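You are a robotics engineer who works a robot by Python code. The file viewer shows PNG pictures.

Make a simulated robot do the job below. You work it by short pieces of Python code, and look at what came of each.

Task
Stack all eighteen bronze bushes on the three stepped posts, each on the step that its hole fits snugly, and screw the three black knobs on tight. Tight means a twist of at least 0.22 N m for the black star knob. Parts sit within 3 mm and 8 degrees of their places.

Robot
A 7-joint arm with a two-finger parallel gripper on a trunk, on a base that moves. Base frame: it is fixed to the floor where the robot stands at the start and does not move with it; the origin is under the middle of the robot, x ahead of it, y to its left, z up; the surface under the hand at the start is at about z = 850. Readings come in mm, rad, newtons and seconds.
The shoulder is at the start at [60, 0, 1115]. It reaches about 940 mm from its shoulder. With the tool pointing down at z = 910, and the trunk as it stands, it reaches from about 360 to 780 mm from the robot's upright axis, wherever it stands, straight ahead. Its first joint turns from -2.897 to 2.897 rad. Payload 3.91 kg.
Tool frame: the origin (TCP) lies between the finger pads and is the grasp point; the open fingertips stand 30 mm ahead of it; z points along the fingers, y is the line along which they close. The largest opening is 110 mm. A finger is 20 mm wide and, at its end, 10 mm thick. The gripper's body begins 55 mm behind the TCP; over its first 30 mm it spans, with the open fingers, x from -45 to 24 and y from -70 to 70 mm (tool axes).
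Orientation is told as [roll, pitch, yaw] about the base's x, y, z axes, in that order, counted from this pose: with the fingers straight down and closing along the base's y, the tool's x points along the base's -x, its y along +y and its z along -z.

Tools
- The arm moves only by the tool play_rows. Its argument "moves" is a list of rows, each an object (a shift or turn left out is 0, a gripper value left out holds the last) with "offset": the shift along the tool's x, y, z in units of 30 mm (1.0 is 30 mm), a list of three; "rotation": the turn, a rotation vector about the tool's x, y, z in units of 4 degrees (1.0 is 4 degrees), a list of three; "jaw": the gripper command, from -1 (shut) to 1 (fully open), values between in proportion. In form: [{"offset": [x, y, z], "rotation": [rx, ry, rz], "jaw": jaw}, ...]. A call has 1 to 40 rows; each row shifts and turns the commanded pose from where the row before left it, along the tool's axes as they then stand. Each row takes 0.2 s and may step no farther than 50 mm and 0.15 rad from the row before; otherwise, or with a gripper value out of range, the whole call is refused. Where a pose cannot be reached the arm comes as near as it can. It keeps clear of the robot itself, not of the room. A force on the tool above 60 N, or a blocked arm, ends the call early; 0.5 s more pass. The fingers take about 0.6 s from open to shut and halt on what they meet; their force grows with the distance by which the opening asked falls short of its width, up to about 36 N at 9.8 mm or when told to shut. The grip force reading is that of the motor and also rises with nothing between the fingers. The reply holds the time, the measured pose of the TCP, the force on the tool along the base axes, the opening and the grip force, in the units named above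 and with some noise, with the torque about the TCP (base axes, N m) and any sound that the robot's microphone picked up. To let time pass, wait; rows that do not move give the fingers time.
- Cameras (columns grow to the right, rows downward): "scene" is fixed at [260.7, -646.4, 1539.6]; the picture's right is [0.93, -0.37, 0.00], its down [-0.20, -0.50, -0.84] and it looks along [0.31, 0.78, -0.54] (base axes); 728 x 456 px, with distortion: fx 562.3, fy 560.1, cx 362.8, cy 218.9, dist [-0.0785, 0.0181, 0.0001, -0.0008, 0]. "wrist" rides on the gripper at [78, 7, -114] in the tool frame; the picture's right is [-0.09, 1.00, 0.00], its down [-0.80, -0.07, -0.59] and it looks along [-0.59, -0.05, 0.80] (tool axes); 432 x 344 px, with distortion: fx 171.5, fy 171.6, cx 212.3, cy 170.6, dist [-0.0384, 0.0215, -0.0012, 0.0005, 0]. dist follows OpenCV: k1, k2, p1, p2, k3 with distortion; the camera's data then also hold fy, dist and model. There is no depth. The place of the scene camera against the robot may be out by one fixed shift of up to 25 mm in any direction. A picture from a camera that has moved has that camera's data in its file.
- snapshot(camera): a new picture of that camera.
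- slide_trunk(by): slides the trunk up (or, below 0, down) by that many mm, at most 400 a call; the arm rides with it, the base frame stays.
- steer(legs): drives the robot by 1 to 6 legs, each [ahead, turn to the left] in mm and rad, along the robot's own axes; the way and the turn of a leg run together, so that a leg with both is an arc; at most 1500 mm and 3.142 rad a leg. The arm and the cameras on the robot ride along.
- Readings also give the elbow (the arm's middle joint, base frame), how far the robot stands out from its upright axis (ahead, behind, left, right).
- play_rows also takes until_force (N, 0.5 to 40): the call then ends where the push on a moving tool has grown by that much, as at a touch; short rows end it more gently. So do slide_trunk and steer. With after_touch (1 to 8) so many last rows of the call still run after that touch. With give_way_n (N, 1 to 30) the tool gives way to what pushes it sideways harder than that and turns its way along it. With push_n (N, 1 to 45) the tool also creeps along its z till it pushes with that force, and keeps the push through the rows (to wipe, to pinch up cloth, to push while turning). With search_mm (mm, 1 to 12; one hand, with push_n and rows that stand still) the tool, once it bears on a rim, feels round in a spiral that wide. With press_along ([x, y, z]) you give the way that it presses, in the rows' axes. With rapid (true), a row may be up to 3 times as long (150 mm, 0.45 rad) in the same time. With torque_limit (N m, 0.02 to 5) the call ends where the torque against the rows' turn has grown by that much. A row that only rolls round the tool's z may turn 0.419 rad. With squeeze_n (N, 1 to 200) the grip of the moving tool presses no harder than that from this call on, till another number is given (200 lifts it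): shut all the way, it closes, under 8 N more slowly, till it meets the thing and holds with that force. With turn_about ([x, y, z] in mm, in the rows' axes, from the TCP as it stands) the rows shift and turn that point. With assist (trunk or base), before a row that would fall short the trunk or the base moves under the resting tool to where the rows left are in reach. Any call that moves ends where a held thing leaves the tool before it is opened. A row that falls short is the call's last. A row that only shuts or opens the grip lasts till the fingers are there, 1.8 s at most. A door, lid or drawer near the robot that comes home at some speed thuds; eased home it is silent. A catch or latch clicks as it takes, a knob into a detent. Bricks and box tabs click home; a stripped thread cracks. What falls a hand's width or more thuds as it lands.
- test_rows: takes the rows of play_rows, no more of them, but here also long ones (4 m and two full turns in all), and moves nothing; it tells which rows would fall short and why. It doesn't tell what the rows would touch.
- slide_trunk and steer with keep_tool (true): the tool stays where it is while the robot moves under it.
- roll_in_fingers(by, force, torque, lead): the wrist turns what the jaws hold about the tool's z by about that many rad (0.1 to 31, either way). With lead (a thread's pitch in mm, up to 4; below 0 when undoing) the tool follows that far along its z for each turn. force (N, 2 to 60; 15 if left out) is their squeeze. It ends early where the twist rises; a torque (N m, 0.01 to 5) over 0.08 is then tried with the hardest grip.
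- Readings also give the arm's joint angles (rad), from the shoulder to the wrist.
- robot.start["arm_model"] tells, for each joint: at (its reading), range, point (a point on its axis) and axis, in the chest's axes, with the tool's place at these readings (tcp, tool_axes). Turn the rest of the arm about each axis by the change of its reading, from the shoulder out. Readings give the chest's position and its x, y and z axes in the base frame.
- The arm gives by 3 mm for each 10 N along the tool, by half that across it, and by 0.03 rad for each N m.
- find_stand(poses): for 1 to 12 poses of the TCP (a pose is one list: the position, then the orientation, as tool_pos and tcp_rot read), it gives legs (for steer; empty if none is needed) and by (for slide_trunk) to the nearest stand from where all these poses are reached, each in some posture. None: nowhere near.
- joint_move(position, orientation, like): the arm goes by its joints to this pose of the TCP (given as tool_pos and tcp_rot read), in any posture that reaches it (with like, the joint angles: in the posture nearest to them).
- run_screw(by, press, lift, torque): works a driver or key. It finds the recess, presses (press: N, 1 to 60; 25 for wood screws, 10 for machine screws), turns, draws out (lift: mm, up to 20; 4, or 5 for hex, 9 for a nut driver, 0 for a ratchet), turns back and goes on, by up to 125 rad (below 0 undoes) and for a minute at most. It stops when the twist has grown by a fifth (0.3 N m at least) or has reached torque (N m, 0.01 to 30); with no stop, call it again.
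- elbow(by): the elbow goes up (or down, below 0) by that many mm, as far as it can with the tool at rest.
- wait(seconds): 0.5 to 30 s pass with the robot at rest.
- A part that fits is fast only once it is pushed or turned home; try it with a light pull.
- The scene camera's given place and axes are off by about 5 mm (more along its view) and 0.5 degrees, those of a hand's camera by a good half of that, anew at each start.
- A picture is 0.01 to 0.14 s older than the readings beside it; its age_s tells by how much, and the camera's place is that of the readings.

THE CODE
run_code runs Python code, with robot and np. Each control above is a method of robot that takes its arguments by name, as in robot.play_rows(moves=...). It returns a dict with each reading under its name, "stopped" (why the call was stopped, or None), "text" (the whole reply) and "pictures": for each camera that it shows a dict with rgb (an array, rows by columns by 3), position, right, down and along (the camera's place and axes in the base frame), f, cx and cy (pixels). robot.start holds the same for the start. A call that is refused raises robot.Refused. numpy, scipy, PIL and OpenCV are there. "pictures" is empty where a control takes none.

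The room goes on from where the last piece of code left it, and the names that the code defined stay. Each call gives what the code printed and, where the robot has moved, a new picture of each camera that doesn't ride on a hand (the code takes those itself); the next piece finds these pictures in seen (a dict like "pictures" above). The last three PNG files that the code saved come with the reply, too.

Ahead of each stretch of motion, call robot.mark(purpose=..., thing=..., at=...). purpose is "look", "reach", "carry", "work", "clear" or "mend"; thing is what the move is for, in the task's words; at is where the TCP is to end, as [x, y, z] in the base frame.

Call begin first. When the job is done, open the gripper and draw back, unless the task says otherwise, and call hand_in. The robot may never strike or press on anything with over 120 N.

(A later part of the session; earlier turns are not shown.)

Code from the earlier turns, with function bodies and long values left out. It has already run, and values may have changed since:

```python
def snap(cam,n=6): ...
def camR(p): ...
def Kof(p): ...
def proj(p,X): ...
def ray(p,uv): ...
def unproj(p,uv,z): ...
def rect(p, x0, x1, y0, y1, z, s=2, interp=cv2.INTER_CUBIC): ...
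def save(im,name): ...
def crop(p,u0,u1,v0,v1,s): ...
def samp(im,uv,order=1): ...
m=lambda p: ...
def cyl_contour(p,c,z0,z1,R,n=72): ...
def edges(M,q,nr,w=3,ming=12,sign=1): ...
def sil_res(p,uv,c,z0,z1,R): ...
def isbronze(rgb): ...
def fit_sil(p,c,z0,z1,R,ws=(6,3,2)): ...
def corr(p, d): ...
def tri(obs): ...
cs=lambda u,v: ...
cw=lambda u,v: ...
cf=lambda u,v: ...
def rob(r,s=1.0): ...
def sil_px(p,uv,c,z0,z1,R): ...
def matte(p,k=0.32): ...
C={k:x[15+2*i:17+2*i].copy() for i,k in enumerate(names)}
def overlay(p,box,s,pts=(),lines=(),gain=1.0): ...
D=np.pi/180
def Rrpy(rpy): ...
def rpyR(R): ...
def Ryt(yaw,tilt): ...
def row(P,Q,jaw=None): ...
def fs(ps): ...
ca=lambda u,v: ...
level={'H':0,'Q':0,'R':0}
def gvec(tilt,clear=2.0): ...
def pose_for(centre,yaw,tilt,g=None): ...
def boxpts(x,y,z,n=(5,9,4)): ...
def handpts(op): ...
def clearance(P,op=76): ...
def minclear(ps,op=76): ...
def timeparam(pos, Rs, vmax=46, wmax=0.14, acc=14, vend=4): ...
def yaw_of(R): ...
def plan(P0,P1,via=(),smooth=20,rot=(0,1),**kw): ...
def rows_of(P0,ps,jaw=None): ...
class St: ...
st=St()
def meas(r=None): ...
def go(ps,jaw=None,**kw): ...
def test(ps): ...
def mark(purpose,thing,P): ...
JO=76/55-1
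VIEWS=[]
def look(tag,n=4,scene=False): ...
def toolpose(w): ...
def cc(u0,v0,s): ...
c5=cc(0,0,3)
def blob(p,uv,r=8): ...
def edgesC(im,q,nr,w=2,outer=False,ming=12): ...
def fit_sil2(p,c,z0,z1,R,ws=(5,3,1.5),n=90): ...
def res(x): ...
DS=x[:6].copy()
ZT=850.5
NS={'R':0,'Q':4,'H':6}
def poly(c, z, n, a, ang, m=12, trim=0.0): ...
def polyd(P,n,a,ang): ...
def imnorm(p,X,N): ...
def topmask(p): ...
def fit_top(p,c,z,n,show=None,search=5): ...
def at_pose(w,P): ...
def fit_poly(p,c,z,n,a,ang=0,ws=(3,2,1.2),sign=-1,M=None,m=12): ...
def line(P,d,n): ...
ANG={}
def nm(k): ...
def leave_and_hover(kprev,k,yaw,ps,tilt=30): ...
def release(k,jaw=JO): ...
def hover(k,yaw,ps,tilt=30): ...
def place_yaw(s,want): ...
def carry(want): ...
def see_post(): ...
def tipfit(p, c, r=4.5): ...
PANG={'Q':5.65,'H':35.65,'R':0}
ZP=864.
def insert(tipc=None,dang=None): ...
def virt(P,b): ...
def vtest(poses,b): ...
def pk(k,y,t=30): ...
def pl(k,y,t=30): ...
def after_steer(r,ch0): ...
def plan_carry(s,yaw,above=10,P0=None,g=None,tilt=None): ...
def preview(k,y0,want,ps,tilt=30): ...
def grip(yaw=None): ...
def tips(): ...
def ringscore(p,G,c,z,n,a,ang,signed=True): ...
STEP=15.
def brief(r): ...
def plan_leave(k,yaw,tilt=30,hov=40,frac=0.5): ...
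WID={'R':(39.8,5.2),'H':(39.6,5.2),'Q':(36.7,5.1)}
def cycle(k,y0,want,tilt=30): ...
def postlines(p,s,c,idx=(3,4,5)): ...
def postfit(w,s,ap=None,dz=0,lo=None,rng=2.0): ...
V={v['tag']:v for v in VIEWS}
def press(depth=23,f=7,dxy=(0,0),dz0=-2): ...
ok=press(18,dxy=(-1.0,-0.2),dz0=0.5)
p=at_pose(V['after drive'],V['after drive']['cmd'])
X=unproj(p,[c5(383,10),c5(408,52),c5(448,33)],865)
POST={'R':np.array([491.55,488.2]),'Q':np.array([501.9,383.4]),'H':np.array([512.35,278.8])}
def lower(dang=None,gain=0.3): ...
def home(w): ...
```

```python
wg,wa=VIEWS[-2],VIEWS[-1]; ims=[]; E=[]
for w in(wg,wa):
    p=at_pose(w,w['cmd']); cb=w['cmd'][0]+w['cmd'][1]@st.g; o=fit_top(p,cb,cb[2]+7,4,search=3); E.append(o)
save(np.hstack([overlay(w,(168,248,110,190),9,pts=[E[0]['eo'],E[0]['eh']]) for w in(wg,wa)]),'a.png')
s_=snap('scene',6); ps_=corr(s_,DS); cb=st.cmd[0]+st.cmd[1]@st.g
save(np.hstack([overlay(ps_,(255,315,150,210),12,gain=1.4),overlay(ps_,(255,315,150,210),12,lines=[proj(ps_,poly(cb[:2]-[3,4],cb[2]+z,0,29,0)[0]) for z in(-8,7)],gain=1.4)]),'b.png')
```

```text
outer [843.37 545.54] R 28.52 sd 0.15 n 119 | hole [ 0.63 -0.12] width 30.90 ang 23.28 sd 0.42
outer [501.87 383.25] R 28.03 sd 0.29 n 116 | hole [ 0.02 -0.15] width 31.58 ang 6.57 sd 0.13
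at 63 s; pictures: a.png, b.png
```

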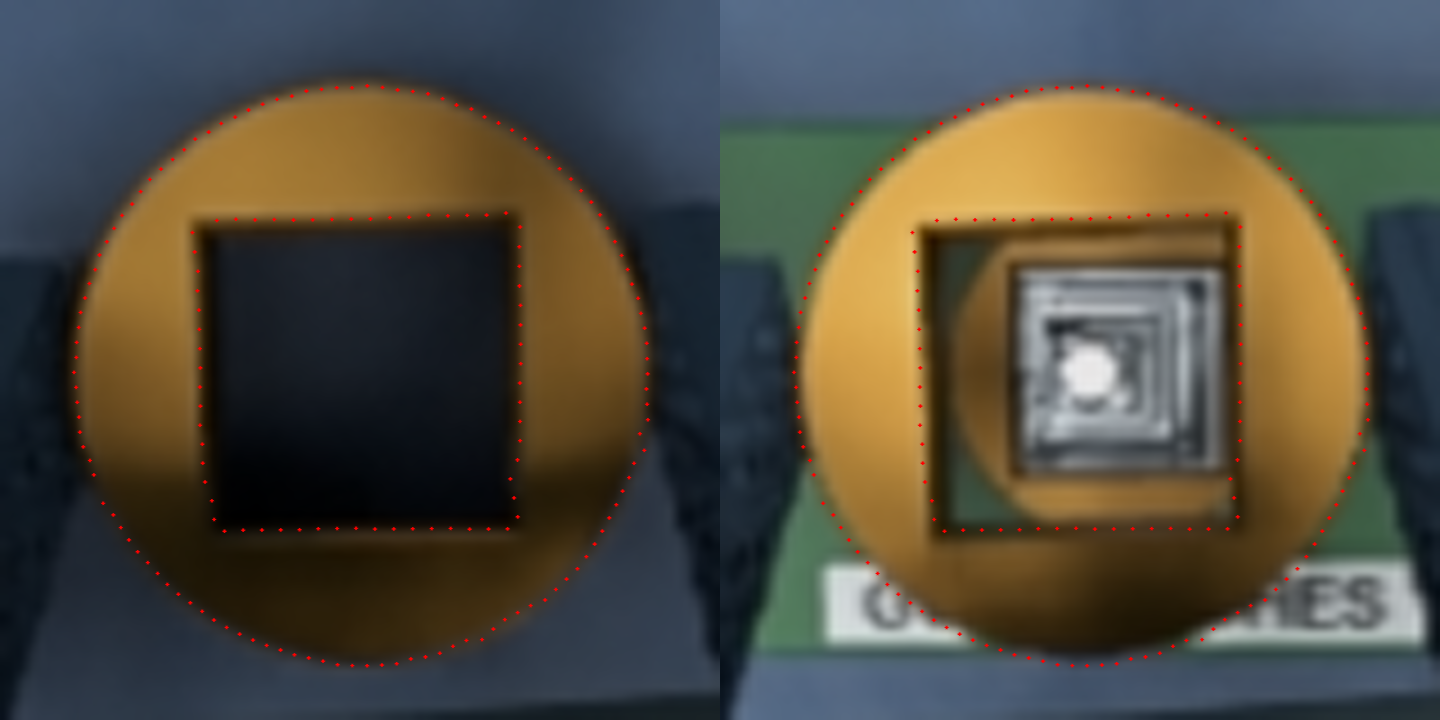

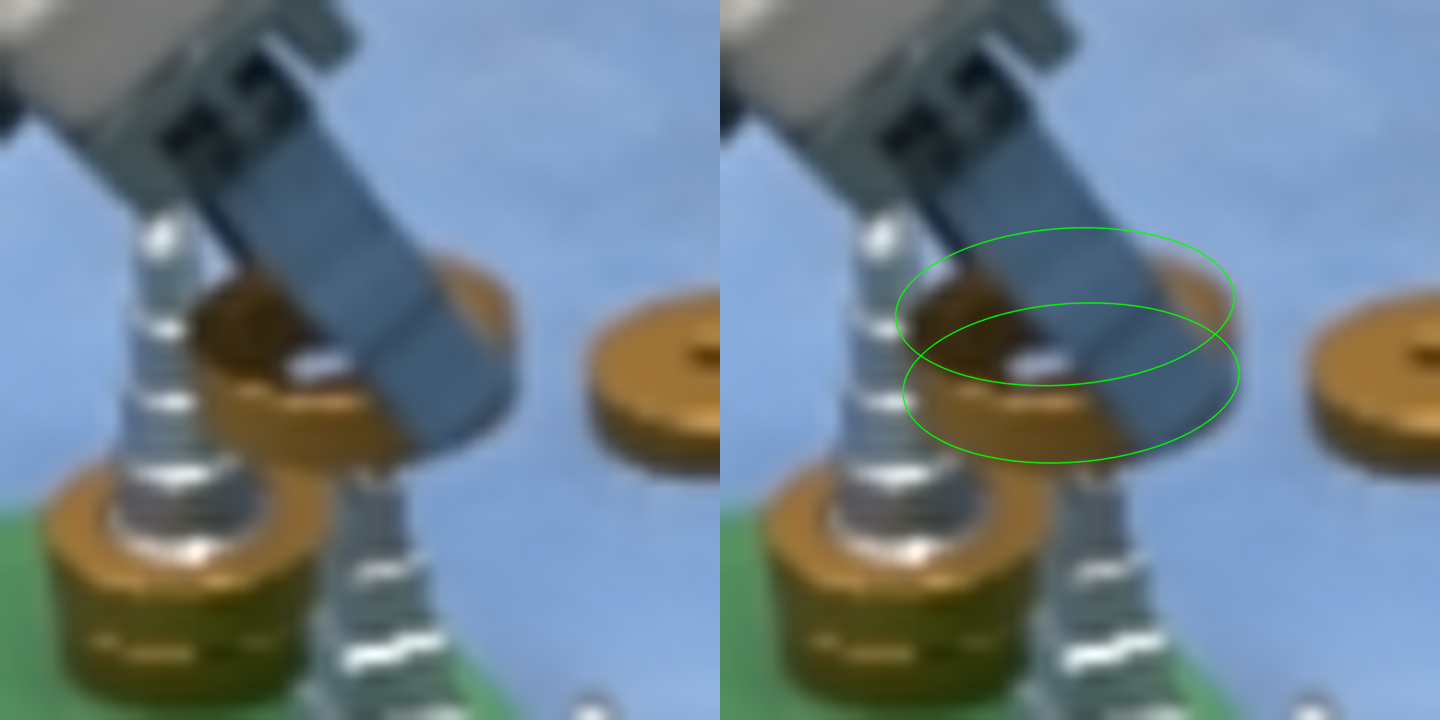

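```python
def lower(dang=None,gain=0.3):
    s=st.k[0]; o=st.o; p=st.p; tipc=POST[s].copy()
    try:
        t=tipfit(p,POST[s],3); print('tip',(t['c']-POST[s]).round(2),'a %.2f sd %.2f'%(t['a'],t['sd'])); good=2.0<t['a']<3.6 and t['sd']<0.45
    except Exception: good=False
    if gain:
        assert good and np.linalg.norm(t['c']-POST[s])<2.2,'tip'
        tipc+=gain*(t['c']-POST[s])
    c=np.r_[0.6*o['c']+0.4*o['ch'],o['z']]
    assert abs(o['R']-28.4)<0.7 and np.linalg.norm(o['c']-o['ch'])<0.7
    st.g=st.cmd[1].T@(c-[0,0,7]-st.cmd[0])
    if s!='R':
        per=360/NS[s]; da=((PANG[s]-o['ang']+per/2)%per-per/2) if dang is None else dang; assert abs(da)<5; st.yaw+=0.6*da
    zs=ZP+STEP*level[s]
    Pb=pose_for([*tipc,zs+STEP+4+7],st.yaw,st.tilt,st.g); print('move',(Pb[0]-st.cmd[0]).round(2))
    r=go(plan(st.cmd,Pb,via=[np.r_[Pb[0][:2],st.cmd[0][2]-6]],smooth=3,vmax=30,acc=8,vend=3,rot=(0,0.5))); assert not r['stopped']
    assert np.linalg.norm(r['contact_force'])<7
    w=look('pre '+st.k,3); w['aim']=tipc; w['g']=st.g; return w
def grip(yaw=None):
    k=st.k; o=st.o; w=VIEWS[-1]; p=at_pose(w,st.cmd)
    dz=(o['R']/28.48-1)*(p['position'][2]-ZT-14); assert abs(dz)<5
    c=np.r_[o['c'],ZT+14+0.3+0.3*dz]; yaw=st.yaw if yaw is None else yaw
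    Pg=pose_for(c-[0,0,7],yaw,st.tilt)
    ps=plan(st.cmd,Pg,via=[Pg[0]+[0,0,20]],smooth=8,vmax=25,acc=10,rot=(0,0.7))
    r=go(ps+[Pg],[JO]*len(ps)+[-1]); assert not r['stopped'] and 55<r['opening']<59
    w=look('grip '+k); p=at_pose(w,st.cmd)
    o2=fit_top(p,c,c[2],NS[k[0]],search=3); per=360/max(NS[k[0]],1); da=(o['ang']-o2['ang']+per/2)%per-per/2
    st.g=st.cmd[1].T@(np.r_[o2['c'],c[2]-7]-st.cmd[0]); st.rel=o2['ang']+0.5*da-yaw; st.yaw=yaw
    print('g',st.g.round(2),'rel %.2f'%st.rel)
w=lower(); ok=home(w); print(ok)
if ok: level['Q']+=1
for y in(170,165,160): preview('H2',y,175,plan_leave('H2',y))
for y in(135,130,125): preview('H2',y,175,plan_leave('H2',y))
```

```text
tip [0.93 0.52] a 3.04 sd 0.13
move [  0.29   0.45 -78.  ]
t 65.0 pos [494.8, 381.8, 929.5] err [ 1.  -0.6 -1.1] [ 0.01 -0.08 -0.09] F [0.7, 0.0, -1.7] T [-0.01, 0.0, -0.04] open 57.3 stop 
postfit [-0.8  0.1] 0.49
t 66.8 pos [493.4, 383.1, 915.5] err [0.1 0.7 7.9] [ 0.01 -0.08 -0.09] F [-0.1, -0.3, -2.8] T [-0.02, 0.03, -0.01] open 57.3 stop stopped in row 6: the force on the tool changed by as much as was aske
bottom z 882.4, expected 879.0 postfit [-0.4  0.2] 0.51
False
H2 pick 170 place 162 clear (27.5, 237.3, 27.8, 19.2) every row is in reach
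H2 pick 165 place 157 clear (27.6, 235.7, 27.8, 14.7) every row is in reach
H2 pick 160 place 152 clear (27.7, 235.4, 27.8, 9.9) every row is in reach
H2 pick 135 place 187 clear (27.9, 217.5, 26.6, 28.8) every row is in reach
H2 pick 130 place 182 clear (28.0, 216.4, 26.9, 27.8) every row is in reach
H2 pick 125 place 177 clear (28.0, 216.8, 27.3, 25.7) every row is in reach
at 67 s; pictures: scene, b.png
```

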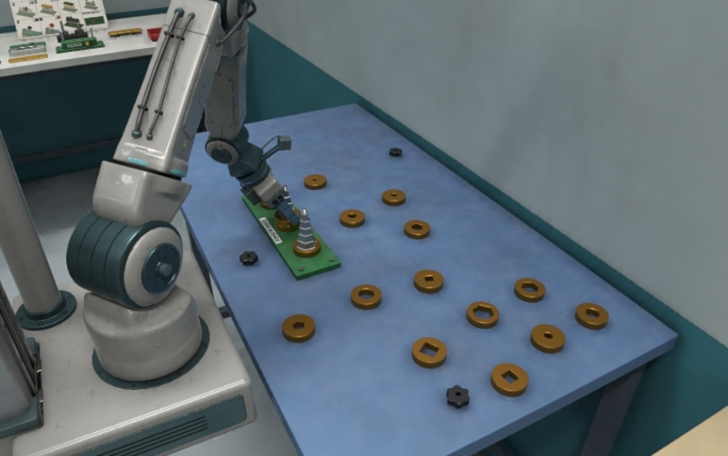

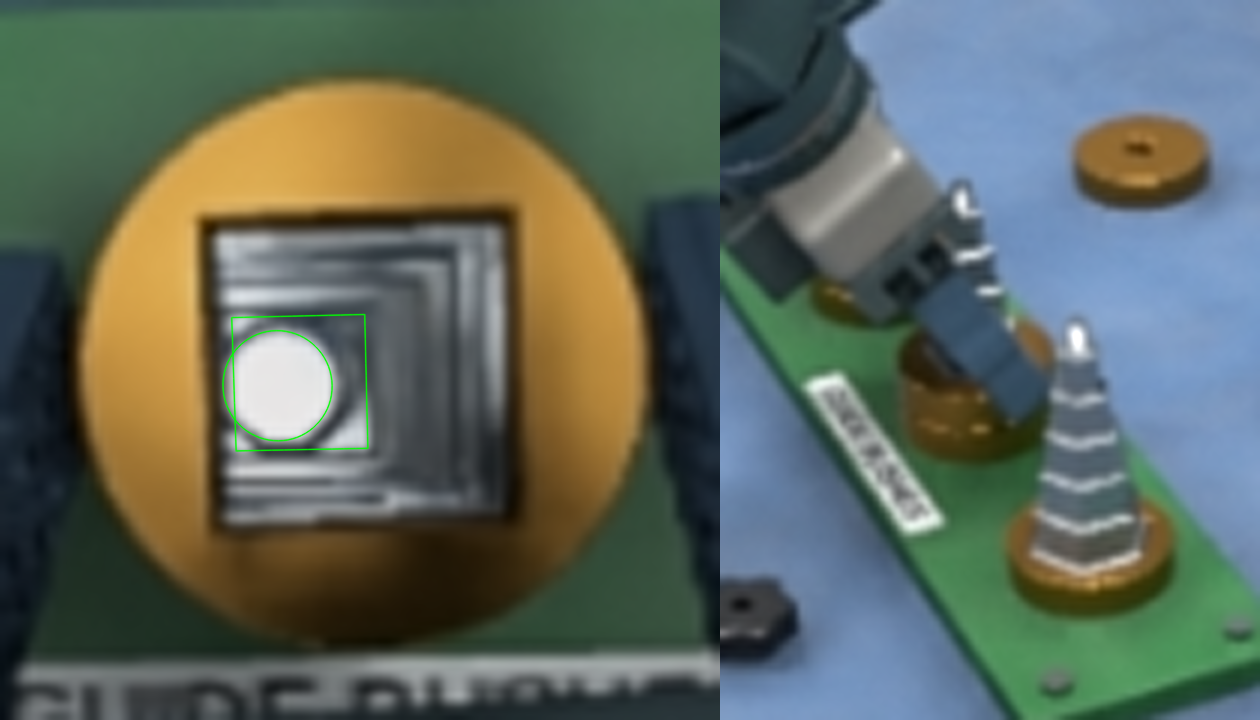

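```python
r=go(line(st.cmd,[0,0,-3.0],1))
w=look('seat2',2,scene=True); print((meas()[0]+st.cmd[1]@st.g)[2]-7,(toolpose(w)[0]+st.cmd[1]@st.g)[2]-7+0.7)
save(crop(w['scene'],245,335,155,275,8)*1.3,'b.png')
```

```text
t 67.3 pos [493.3, 383.1, 915.3] err [0.  0.7 3.3] [-0.   -0.31 -0.06] F [0.7, 1.3, 4.8] T [-0.01, 0.01, -0.05] open 57.3 stop 
882.6809060471558 881.5032083820136
at 67 s; pictures: scene, b.png
```

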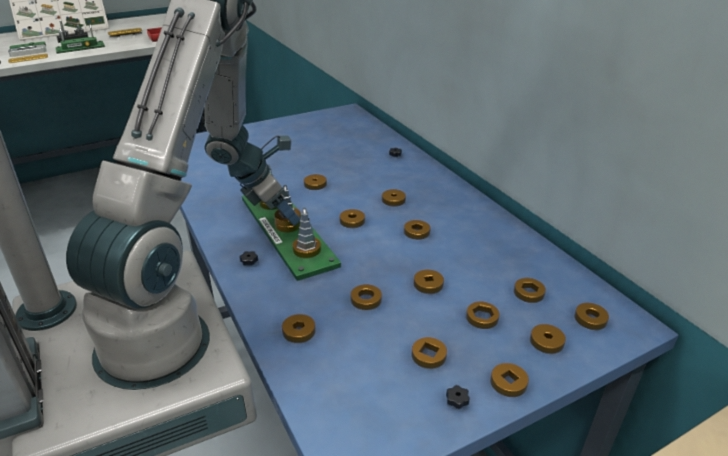

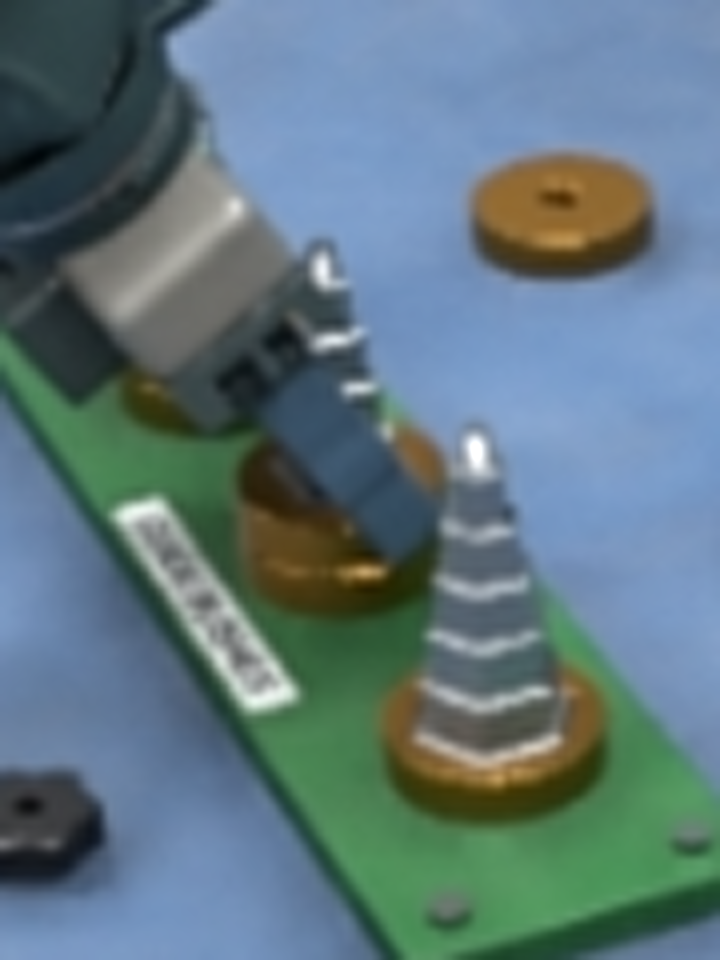

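```python
wb=VIEWS[-1]
P=(st.cmd[0]+[0,0,2.6],st.cmd[1]); mark('clear',nm('Q2'),P); r=go([P,P],JO)
w=look('rel Q2',3,scene=True)
for ww in(wb,w):
    TP=toolpose(ww); Pm=((TP[0]+ww['meas'][0])/2+[0,0,0.35],st.cmd[1]); p=at_pose(ww,Pm); o=fit_top(p,POST['Q'],893,4,search=3)
save(np.hstack([crop(x_['scene'],265,315,180,245,12)*1.3 for x_ in(wb,w)]),'b.png')
save(np.hstack([overlay(x_,(168,248,110,190),9) for x_ in(wb,w)]),'a.png')
```

```text
t 67.8 pos [493.1, 383.0, 915.3] err [-0.2  0.6  0.7] [-0.1  -0.33 -0.12] F [0.2, 0.4, -0.1] T [-0.02, 0.0, -0.02] open 76.2 stop 
outer [502.16 383.31] R 28.69 sd 0.26 n 113 | hole [-0.05 -0.19] width 32.44 ang 6.17 sd 0.13
outer [502.95 384.04] R 28.88 sd 0.31 n 114 | hole [-0.05 -0.22] width 32.71 ang 6.01 sd 0.09
at 68 s; pictures: scene, b.png, a.png
```

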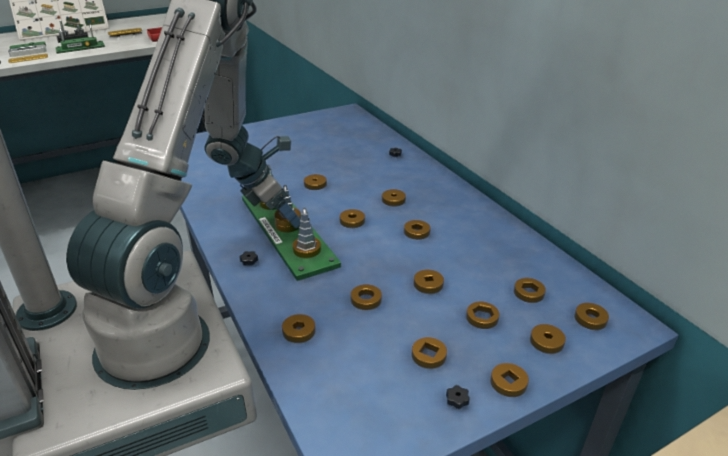

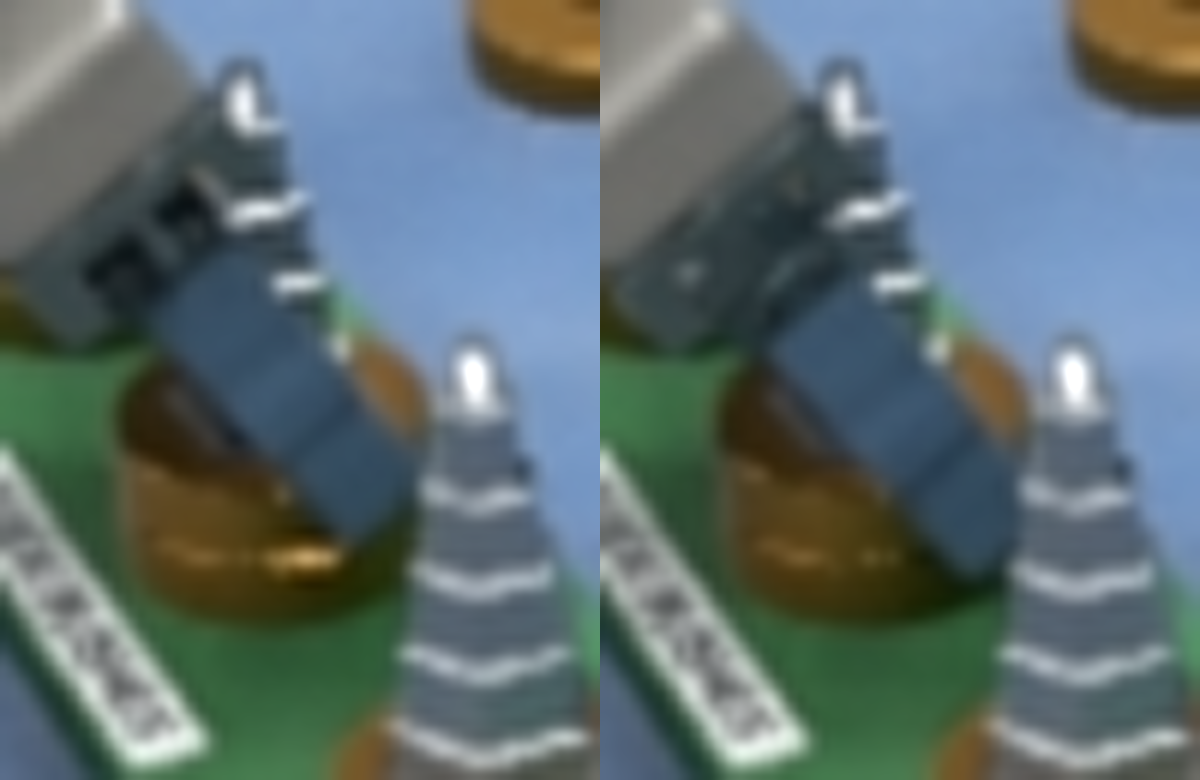

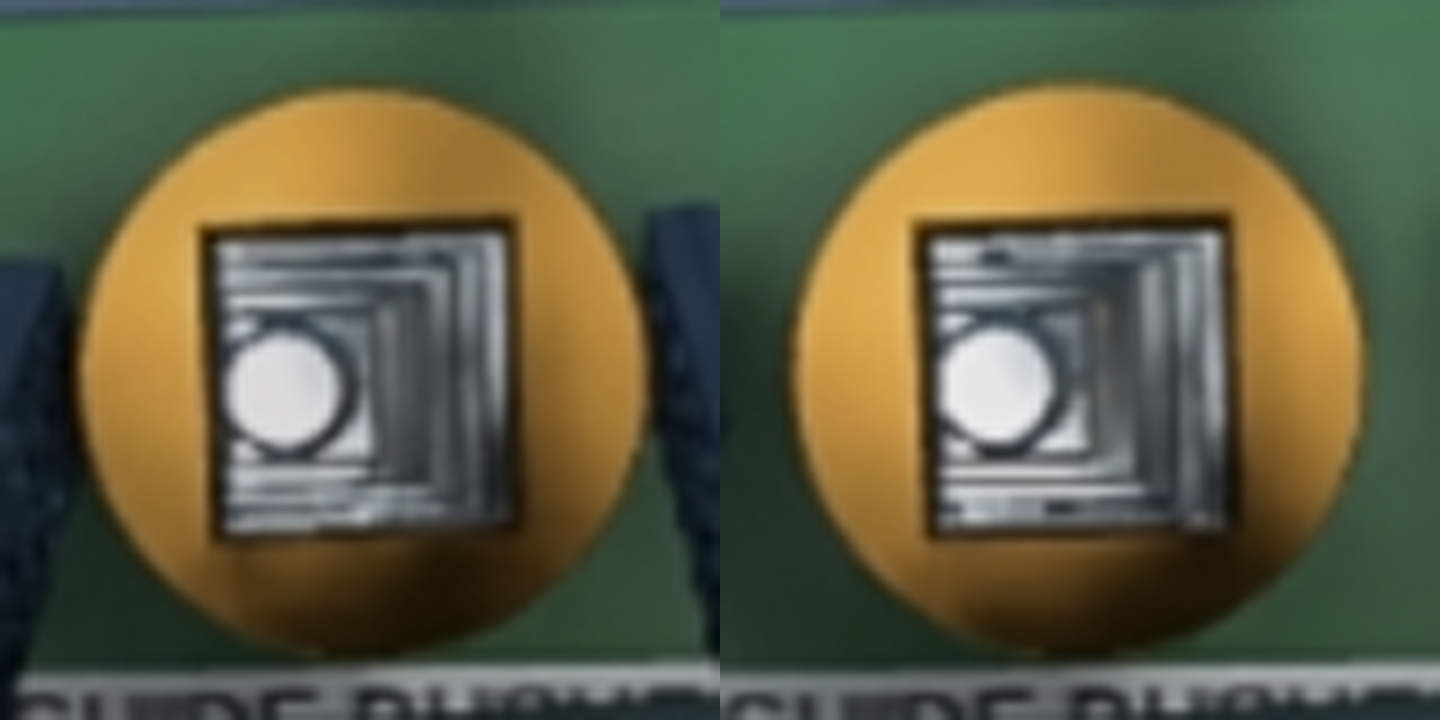

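```python
level['Q']=2; POST['Q']=np.array([501.7,383.55])
def cycle(k,y0,want,tilt=30):
    ps=plan_leave(k,y0,tilt); assert preview(k,y0,want,ps,tilt)
    if st.r['opening']<70: release(st.k)
    hover(k,y0,ps,tilt)
    save(crop(snap('scene',4),245,335,155,275,8)*1.3,'c.png')
    wd=2*st.o['a']*28.48/st.o['R']; ex=WID[k[0]][0]-WID[k[0]][1]*(int(k[1])-1); assert abs(wd-ex)<1.8,(wd,ex)
    assert level[k[0]]==int(k[1])-1
    yaw=y0
    if k[0]!='R':
        per=360/NS[k[0]]; da=(st.o['ang']-ANG[k]+per/2)%per-per/2
        if abs(da)>4: yaw=y0+da-np.sign(da)*2; print('yaw ->',yaw); assert test([pk(k,yaw,tilt)])=='every row is in reach'
    grip(yaw); carry(want); w=lower(); ok=home(w)
    if ok: level[k[0]]+=1
    print('SEATED' if ok else 'NOT SEATED',level); return ok
cycle('H2',171,165)
```

```text
H2 pick 171 place 163 clear (27.5, 237.8, 27.8, 18.6) every row is in reach
t 71.5 pos [740.6, -15.8, 924.2] err [1.7 1.2 0.7] [-0.02 -0.14 -0.09] F [0.2, 0.2, -1.0] T [-0.01, -0.01, -0.02] open 76.2 stop 
pic err [ 2.29 -0.33  0.37] q [0.244, 0.634, 0.143, 2.065, -2.08, 0.157, -0.988]
outer [746.88 -20.64] R 28.55 sd 0.25 n 120 | hole [ 0.25 -0.27] width 34.36 ang 46.88 sd 0.19
shift [-0.9  -2.27] dz by scale 0.50
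t 73.5 pos [738.4, -19.0, 884.8] err [0.4 0.2 0.9] [ 0.03 -0.14 -0.12] F [0.5, 0.8, 0.1] T [-0.07, 0.02, -0.01] open 57.7 stop 
outer [747.38 -20.69] R 28.29 sd 0.16 n 99 | hole [ 0.34 -0.09] width 34.16 ang 47.68 sd 0.28
g [-4.76 -0.03 27.25] rel -123.72
yaw 159.4 13 {'R': 134.5, 'Q': 59.1, 'H': 27.9, 'table': 13.1} {'R': 101.0, 'Q': 17.0, 'H': 9.6, 'table': 29.5} every row is in reach
t 76.5 pos [502.5, 283.1, 1010.1] err [-0.9  1.   1.1] [ 0.04 -0.04  0.23] F [0.5, 0.3, -1.7] T [0.0, 0.01, -0.02] open 57.7 stop 
pic err [ 0.09 -0.68 -0.3 ] q [-0.583, 0.332, 0.332, 2.276, -1.052, 0.728, -0.918]
outer [512.28 278.81] R 28.35 sd 0.18 n 119 | hole [-0.1  -0.16] width 35.09 ang 35.19 sd 0.16
in-hand shift [-0.07  0.01]
tip [0.33 0.03] a 2.78 sd 0.12
move [  0.2    0.02 -78.  ]
t 78.1 pos [504.5, 282.3, 932.0] err [0.9 0.2 1. ] [ 0.04 -0.04 -0.05] F [-1.0, 1.4, -1.5] T [0.0, 0.04, 0.0] open 57.7 stop 
postfit [-0.4  0.3] 0.68
t 79.9 pos [504.6, 281.3, 914.1] err [ 1.2 -1.   6.1] [ 0.04 -0.04 -0.05] F [-0.9, -0.1, -2.5] T [-0.01, 0.04, -0.02] open 57.7 stop stopped in row 6: the force on the tool changed by as much as was aske
bottom z 881.1, expected 879.0 postfit [-0.2  0.3] 0.67
aim [512.19 279.01]
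SEATED {'H': 2, 'Q': 2, 'R': 2}
at 80 s; pictures: scene, c.png, a.png, b.png
```

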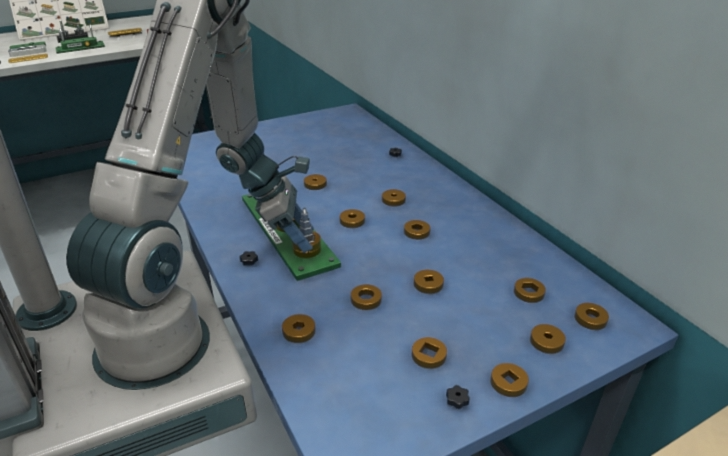

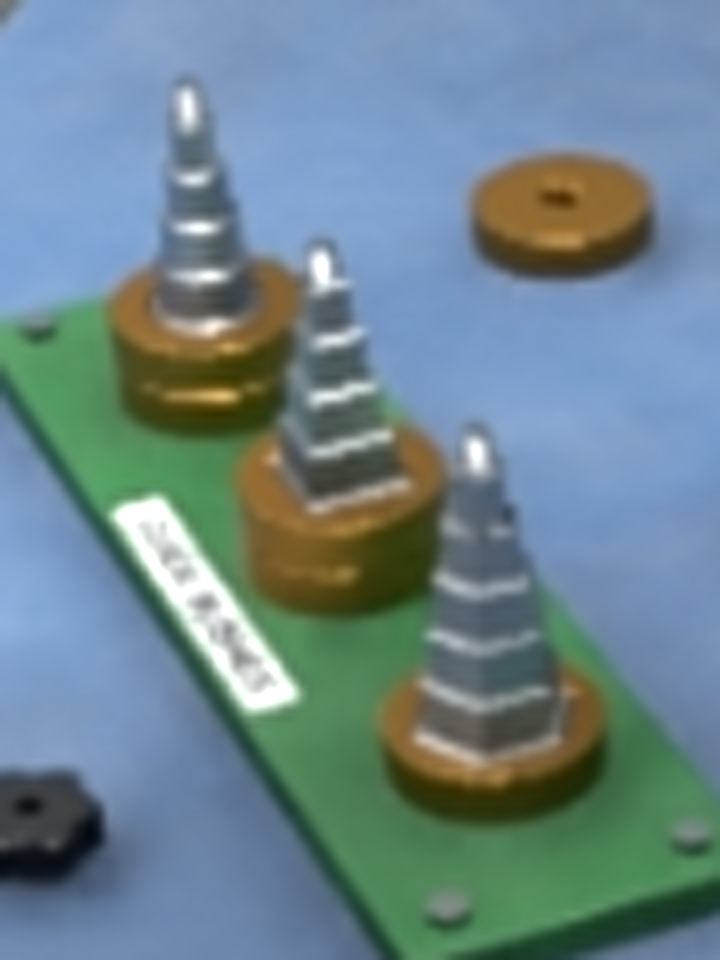

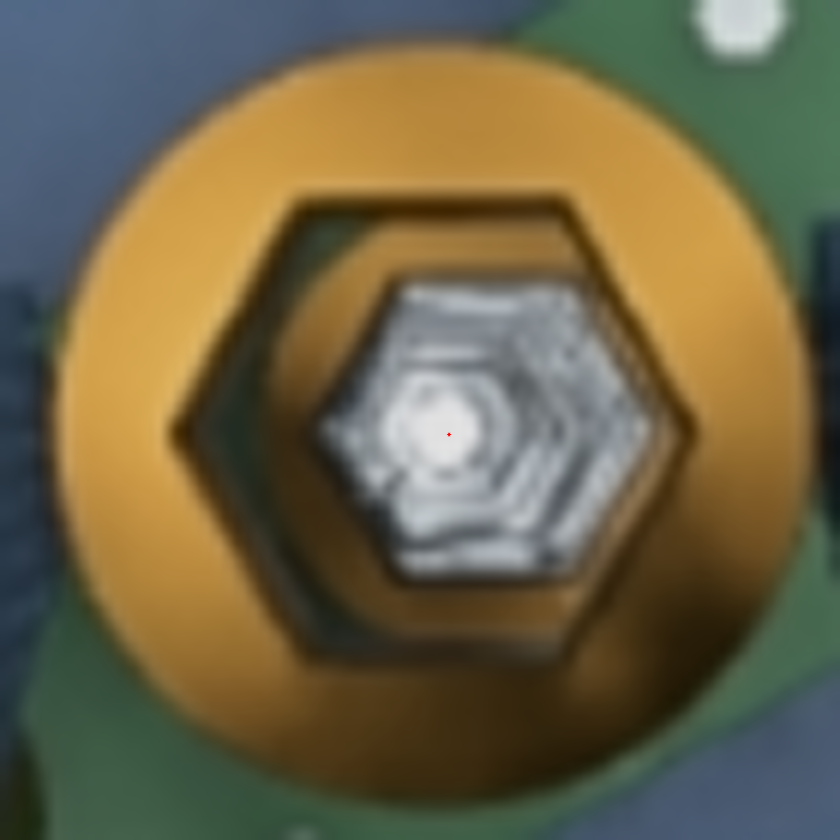

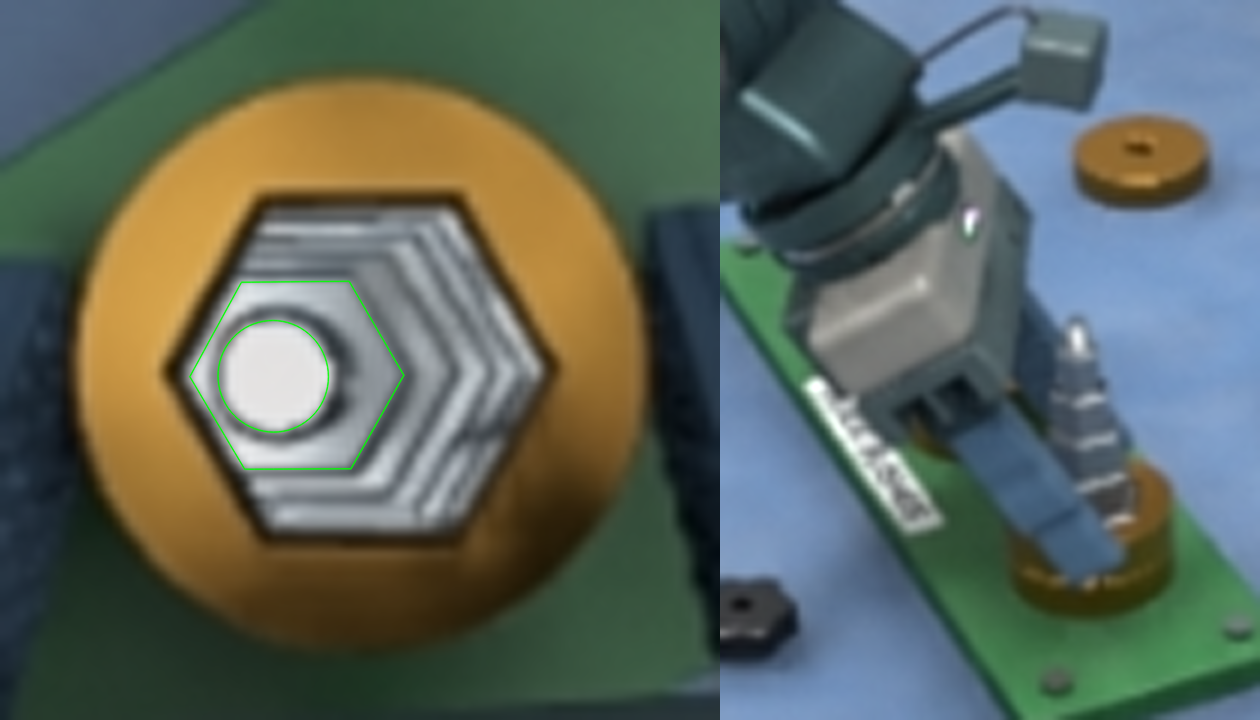

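```python
ZP=864.5; STEP=15.3
for k in['R4','H3','H6','Q3','Q4']: C[k]=C[k]+[0,-1.8]
for y in(150,140,130,120,110): preview('R3',y,y,plan_leave('R3',y))
```

```text
R3 pick 150 place 150 clear (29.3, 50.6, 27.2, 34.0) every row is in reach
R3 pick 140 place 140 clear (29.6, 47.8, 27.8, 39.4) every row is in reach
R3 pick 130 place 130 clear (29.9, 56.4, 27.8, 46.4) every row is in reach
R3 pick 120 place 120 clear (29.6, 50.2, 27.8, 54.3) every row is in reach
R3 pick 110 place 110 clear (29.4, 47.2, 27.8, 60.9) every row is in reach
at 80 s; pictures: scene
```

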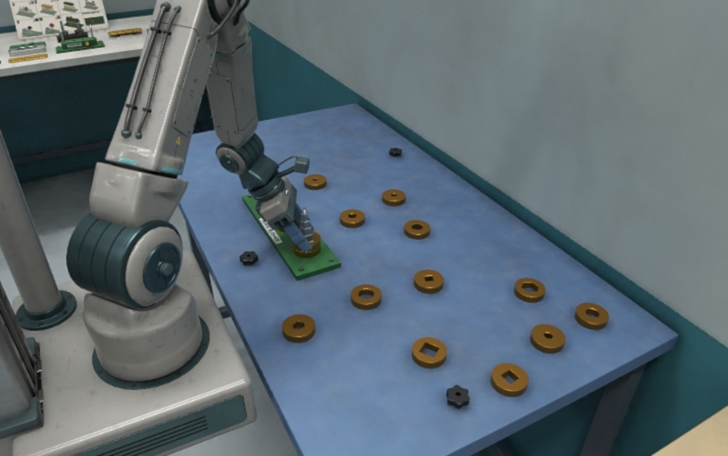

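```python
ok=cycle('R3',135,150)
if ok:
    for y in(125,120,110): preview('Q3',y,180,plan_leave('Q3',y))
```

```text
R3 pick 135 place 150 clear (29.8, 51.2, 27.2, 34.0) every row is in reach
t 80.6 pos [504.5, 280.8, 913.9] err [ 1.1 -1.5 -0.2] [ 0.04 -0.04 -0.05] F [-0.8, -0.3, -0.5] T [0.01, 0.01, 0.01] open 77.0 stop 
    ['mean force: [-0.4, -0.1, -0.75]']
t 83.5 pos [566.3, 113.1, 924.5] err [-1.2  1.4  1. ] [ 0.02  0.02 -0.01] F [0.4, -0.1, 0.3] T [0.01, -0.01, -0.01] open 77.0 stop 
pic err [ 0.94 -0.27 -0.79] q [-0.394, 0.503, 0.037, 2.382, -1.388, 0.532, -0.515]
outer [573.15 103.64] R 28.54 sd 0.17 n 120 | hole [ 0.09 -0.02] width 29.73 ang 0.00 sd 0.14
shift [-0.74 -1.66] dz by scale 0.43
t 85.6 pos [567.3, 111.1, 883.2] err [ 0.5  1.1 -0.7] [-0.13 -0.06  0.02] F [-0.2, -0.2, 0.7] T [0.04, -0.02, 0.0] open 57.4 stop 
outer [572.58 104.3 ] R 28.53 sd 0.13 n 119 | hole [ 0.08 -0.  ] width 29.83 ang 0.00 sd 0.10
g [-5.95 -0.06 26.56] rel -135.00
yaw 150.0 15 {'R': 27.3, 'Q': 36.9, 'H': 32.0, 'table': 12.6} {'R': 9.4, 'Q': 32.3, 'H': 134.7, 'table': 44.0} every row is in reach
t 89.0 pos [484.3, 493.8, 1007.9] err [-0.2  1.6 -1.1] [-0.25 -0.14  0.09] F [0.0, 0.8, -3.1] T [0.02, 0.01, -0.04] open 57.4 stop 
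pic err [ 0.33 -0.73 -2.26] q [-0.855, 0.737, 0.391, 1.567, -0.85, 1.189, -0.892]
outer [491.64 488.12] R 28.50 sd 0.17 n 120 | hole [ 0.05 -0.04] width 29.90 ang 0.00 sd 0.10
in-hand shift [ 0.09 -0.08]
tip [0.7  0.39] a 2.75 sd 0.13
move [  0.1    0.21 -61.6 ]
t 90.5 pos [484.1, 491.4, 946.6] err [-0.5 -1.  -0.8] [-0.25 -0.14 -0.03] F [-0.9, 0.5, -2.7] T [0.03, 0.03, 0.02] open 57.4 stop 
postfit [0.4 0.8] 0.59
t 92.5 pos [484.9, 493.3, 928.9] err [0.3 0.6 4.5] [-0.25 -0.14 -0.03] F [0.9, -1.6, -2.0] T [0.01, 0.04, 0.01] open 57.4 stop stopped in row 6: the force on the tool changed by as much as was aske
bottom z 895.3, expected 895.1 postfit [ 0.1 -0.4] 0.43
aim [491.72 488.18]
SEATED {'H': 2, 'Q': 2, 'R': 3}
Q3 pick 125 place 183 clear (24.9, 205.6, 25.9, 22.4) every row is in reach
Q3 pick 120 place 178 clear (25.0, 202.6, 26.0, 20.2) every row is in reach
Q3 pick 110 place 168 clear (25.3, 199.1, 26.4, 18.4) every row is in reach
at 92 s; pictures: scene, c.png, a.png, b.png
```

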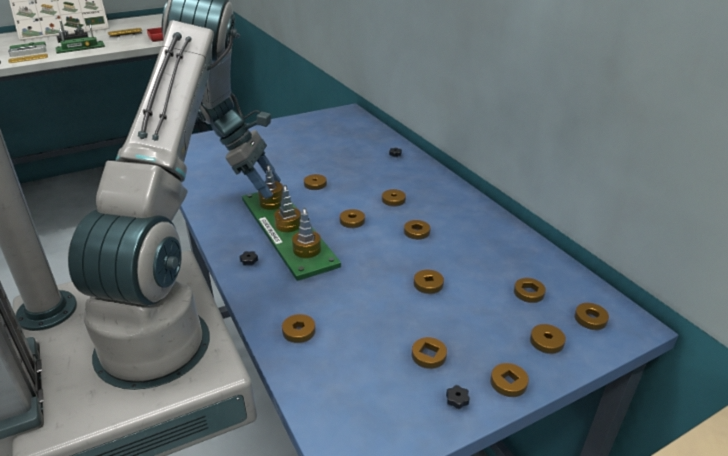

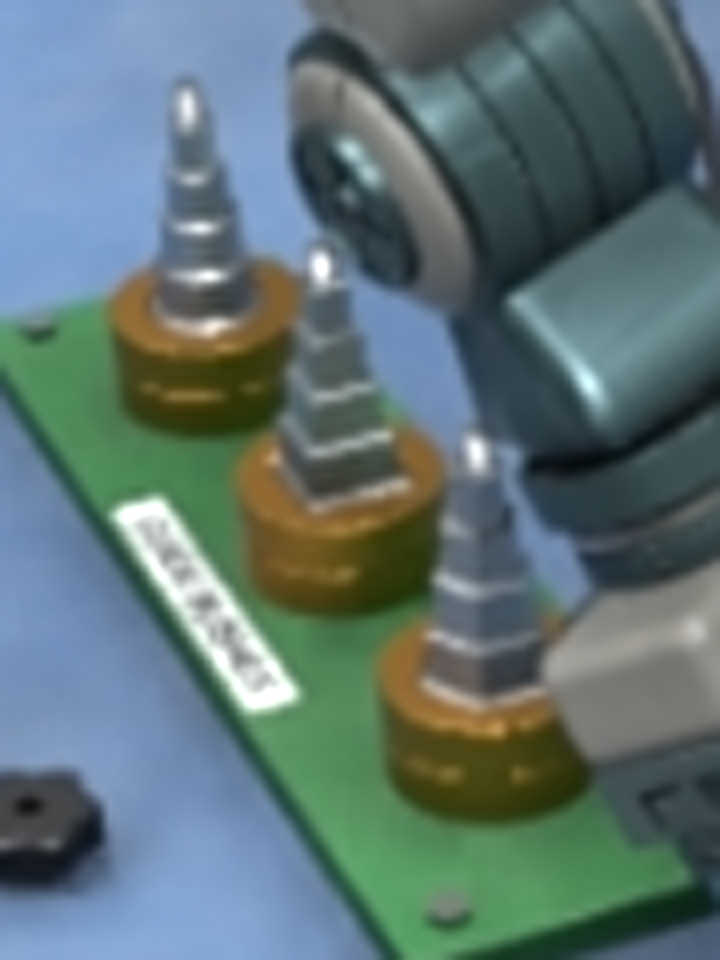

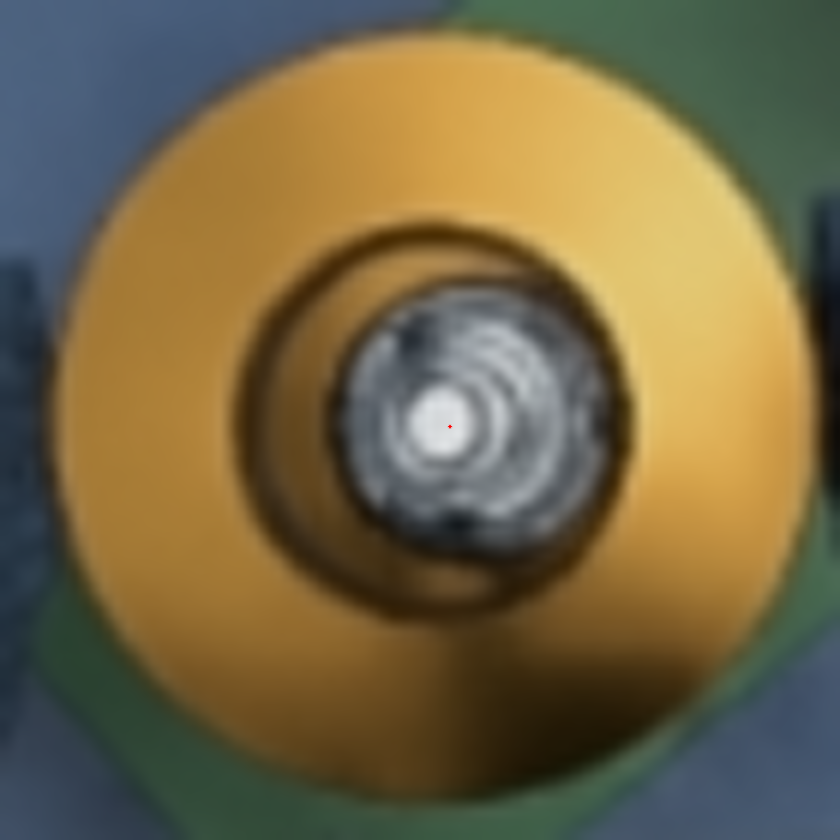

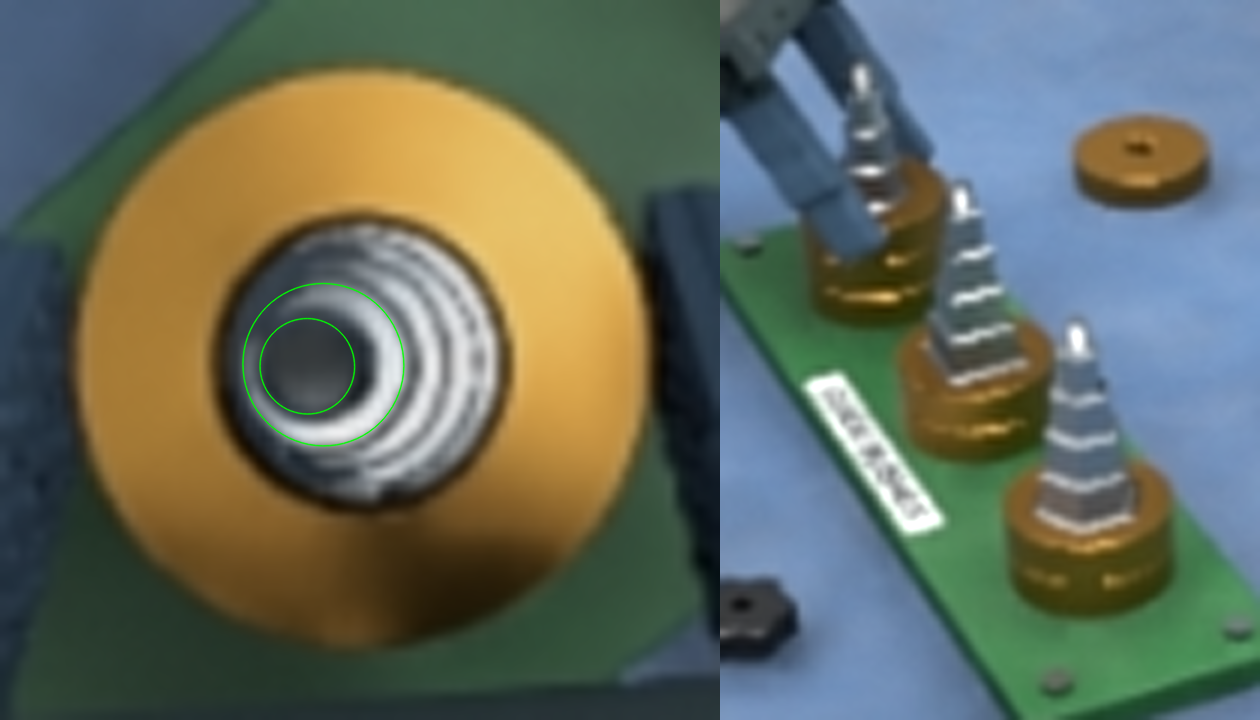

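```python
plan_leave.__defaults__=(30,40,0.6)
ok=cycle('Q3',118,178)
if ok:
    for y in(150,145,140): preview('H3',y,172,plan_leave('H3',y))
```

```text
Q3 pick 118 place 176 clear (25.0, 201.5, 26.1, 19.5) every row is in reach
t 93.1 pos [483.2, 492.4, 927.9] err [-1.4 -0.3 -0.4] [ 0.15 -0.24 -0.09] F [0.4, -0.1, -0.2] T [0.01, -0.04, 0.0] open 76.3 stop 
    ['mean force: [-0.13, -0.07, -0.83]']
t 97.8 pos [613.3, -57.9, 923.3] err [ 0.7 -0.  -0.2] [ 0.18 -0.02  0.37] F [0.3, -0.4, 0.1] T [-0.01, 0.01, 0.01] open 76.3 stop 
pic err [ 0.58 -0.36 -0.74] q [-0.115, 0.538, -0.18, 2.309, -1.389, 0.384, -0.667]
outer [616.18 -66.96] R 28.60 sd 0.14 n 120 | hole [-0.1  -0.05] width 26.63 ang 36.83 sd 0.15
shift [-0.65 -1.13] dz by scale 0.82
t 99.9 pos [611.6, -59.4, 883.9] err [-0.3 -0.4 -0.1] [ 0.21  0.05 -0.23] F [0.6, -0.8, 0.5] T [0.02, -0.01, -0.02] open 57.7 stop 
outer [616.34 -67.14] R 28.56 sd 0.08 n 120 | hole [-0.04 -0.02] width 26.78 ang 37.36 sd 0.15
g [-4.99 -0.06 27.12] rel -80.90
yaw 176.6 15 {'R': 60.2, 'Q': 26.0, 'H': 32.0, 'table': 13.0} {'R': 18.6, 'Q': 9.5, 'H': 28.8, 'table': 44.0} every row is in reach
t 103.5 pos [492.1, 384.5, 1008.4] err [-0.4  0.5 -0.6] [-0.09  0.21  0.21] F [0.4, -0.2, -2.2] T [-0.01, 0.03, 0.0] open 57.7 stop 
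pic err [ 1.33  0.21 -1.06] q [-0.681, 0.44, 0.384, 2.1, -1.087, 0.735, -1.093]
outer [501.78 383.58] R 28.49 sd 0.24 n 116 | hole [-0.15 -0.13] width 27.20 ang 5.52 sd 0.14
in-hand shift [0.08 0.03]
tip [ 0.57 -0.54] a 3.03 sd 0.11
move [  0.15  -0.15 -61.6 ]
t 104.9 pos [492.2, 385.1, 947.4] err [-0.4  1.2  0. ] [-0.09  0.21  0.13] F [0.4, 0.3, -1.8] T [-0.02, 0.02, -0.01] open 57.7 stop 
postfit [ 0.3 -0.4] 0.43
t 106.9 pos [493.3, 384.3, 928.3] err [0.7 0.5 3.9] [-0.19  0.22 -0.04] F [-0.8, -1.5, -3.1] T [-0.02, 0.01, -0.03] open 57.7 stop stopped in row 6: the force on the tool changed by as much as was aske
bottom z 895.4, expected 895.1 postfit [-0.1 -0.2] 0.43
aim [501.74 383.34]
SEATED {'H': 2, 'Q': 3, 'R': 3}
H3 pick 150 place 178 clear (32.2, 281.7, 27.8, 19.6) every row is in reach
H3 pick 145 place 173 clear (32.3, 280.6, 27.8, 18.4) every row is in reach
H3 pick 140 place 168 clear (32.4, 280.6, 27.8, 18.2) every row is in reach
at 107 s; pictures: scene, c.png, a.png, b.png
```

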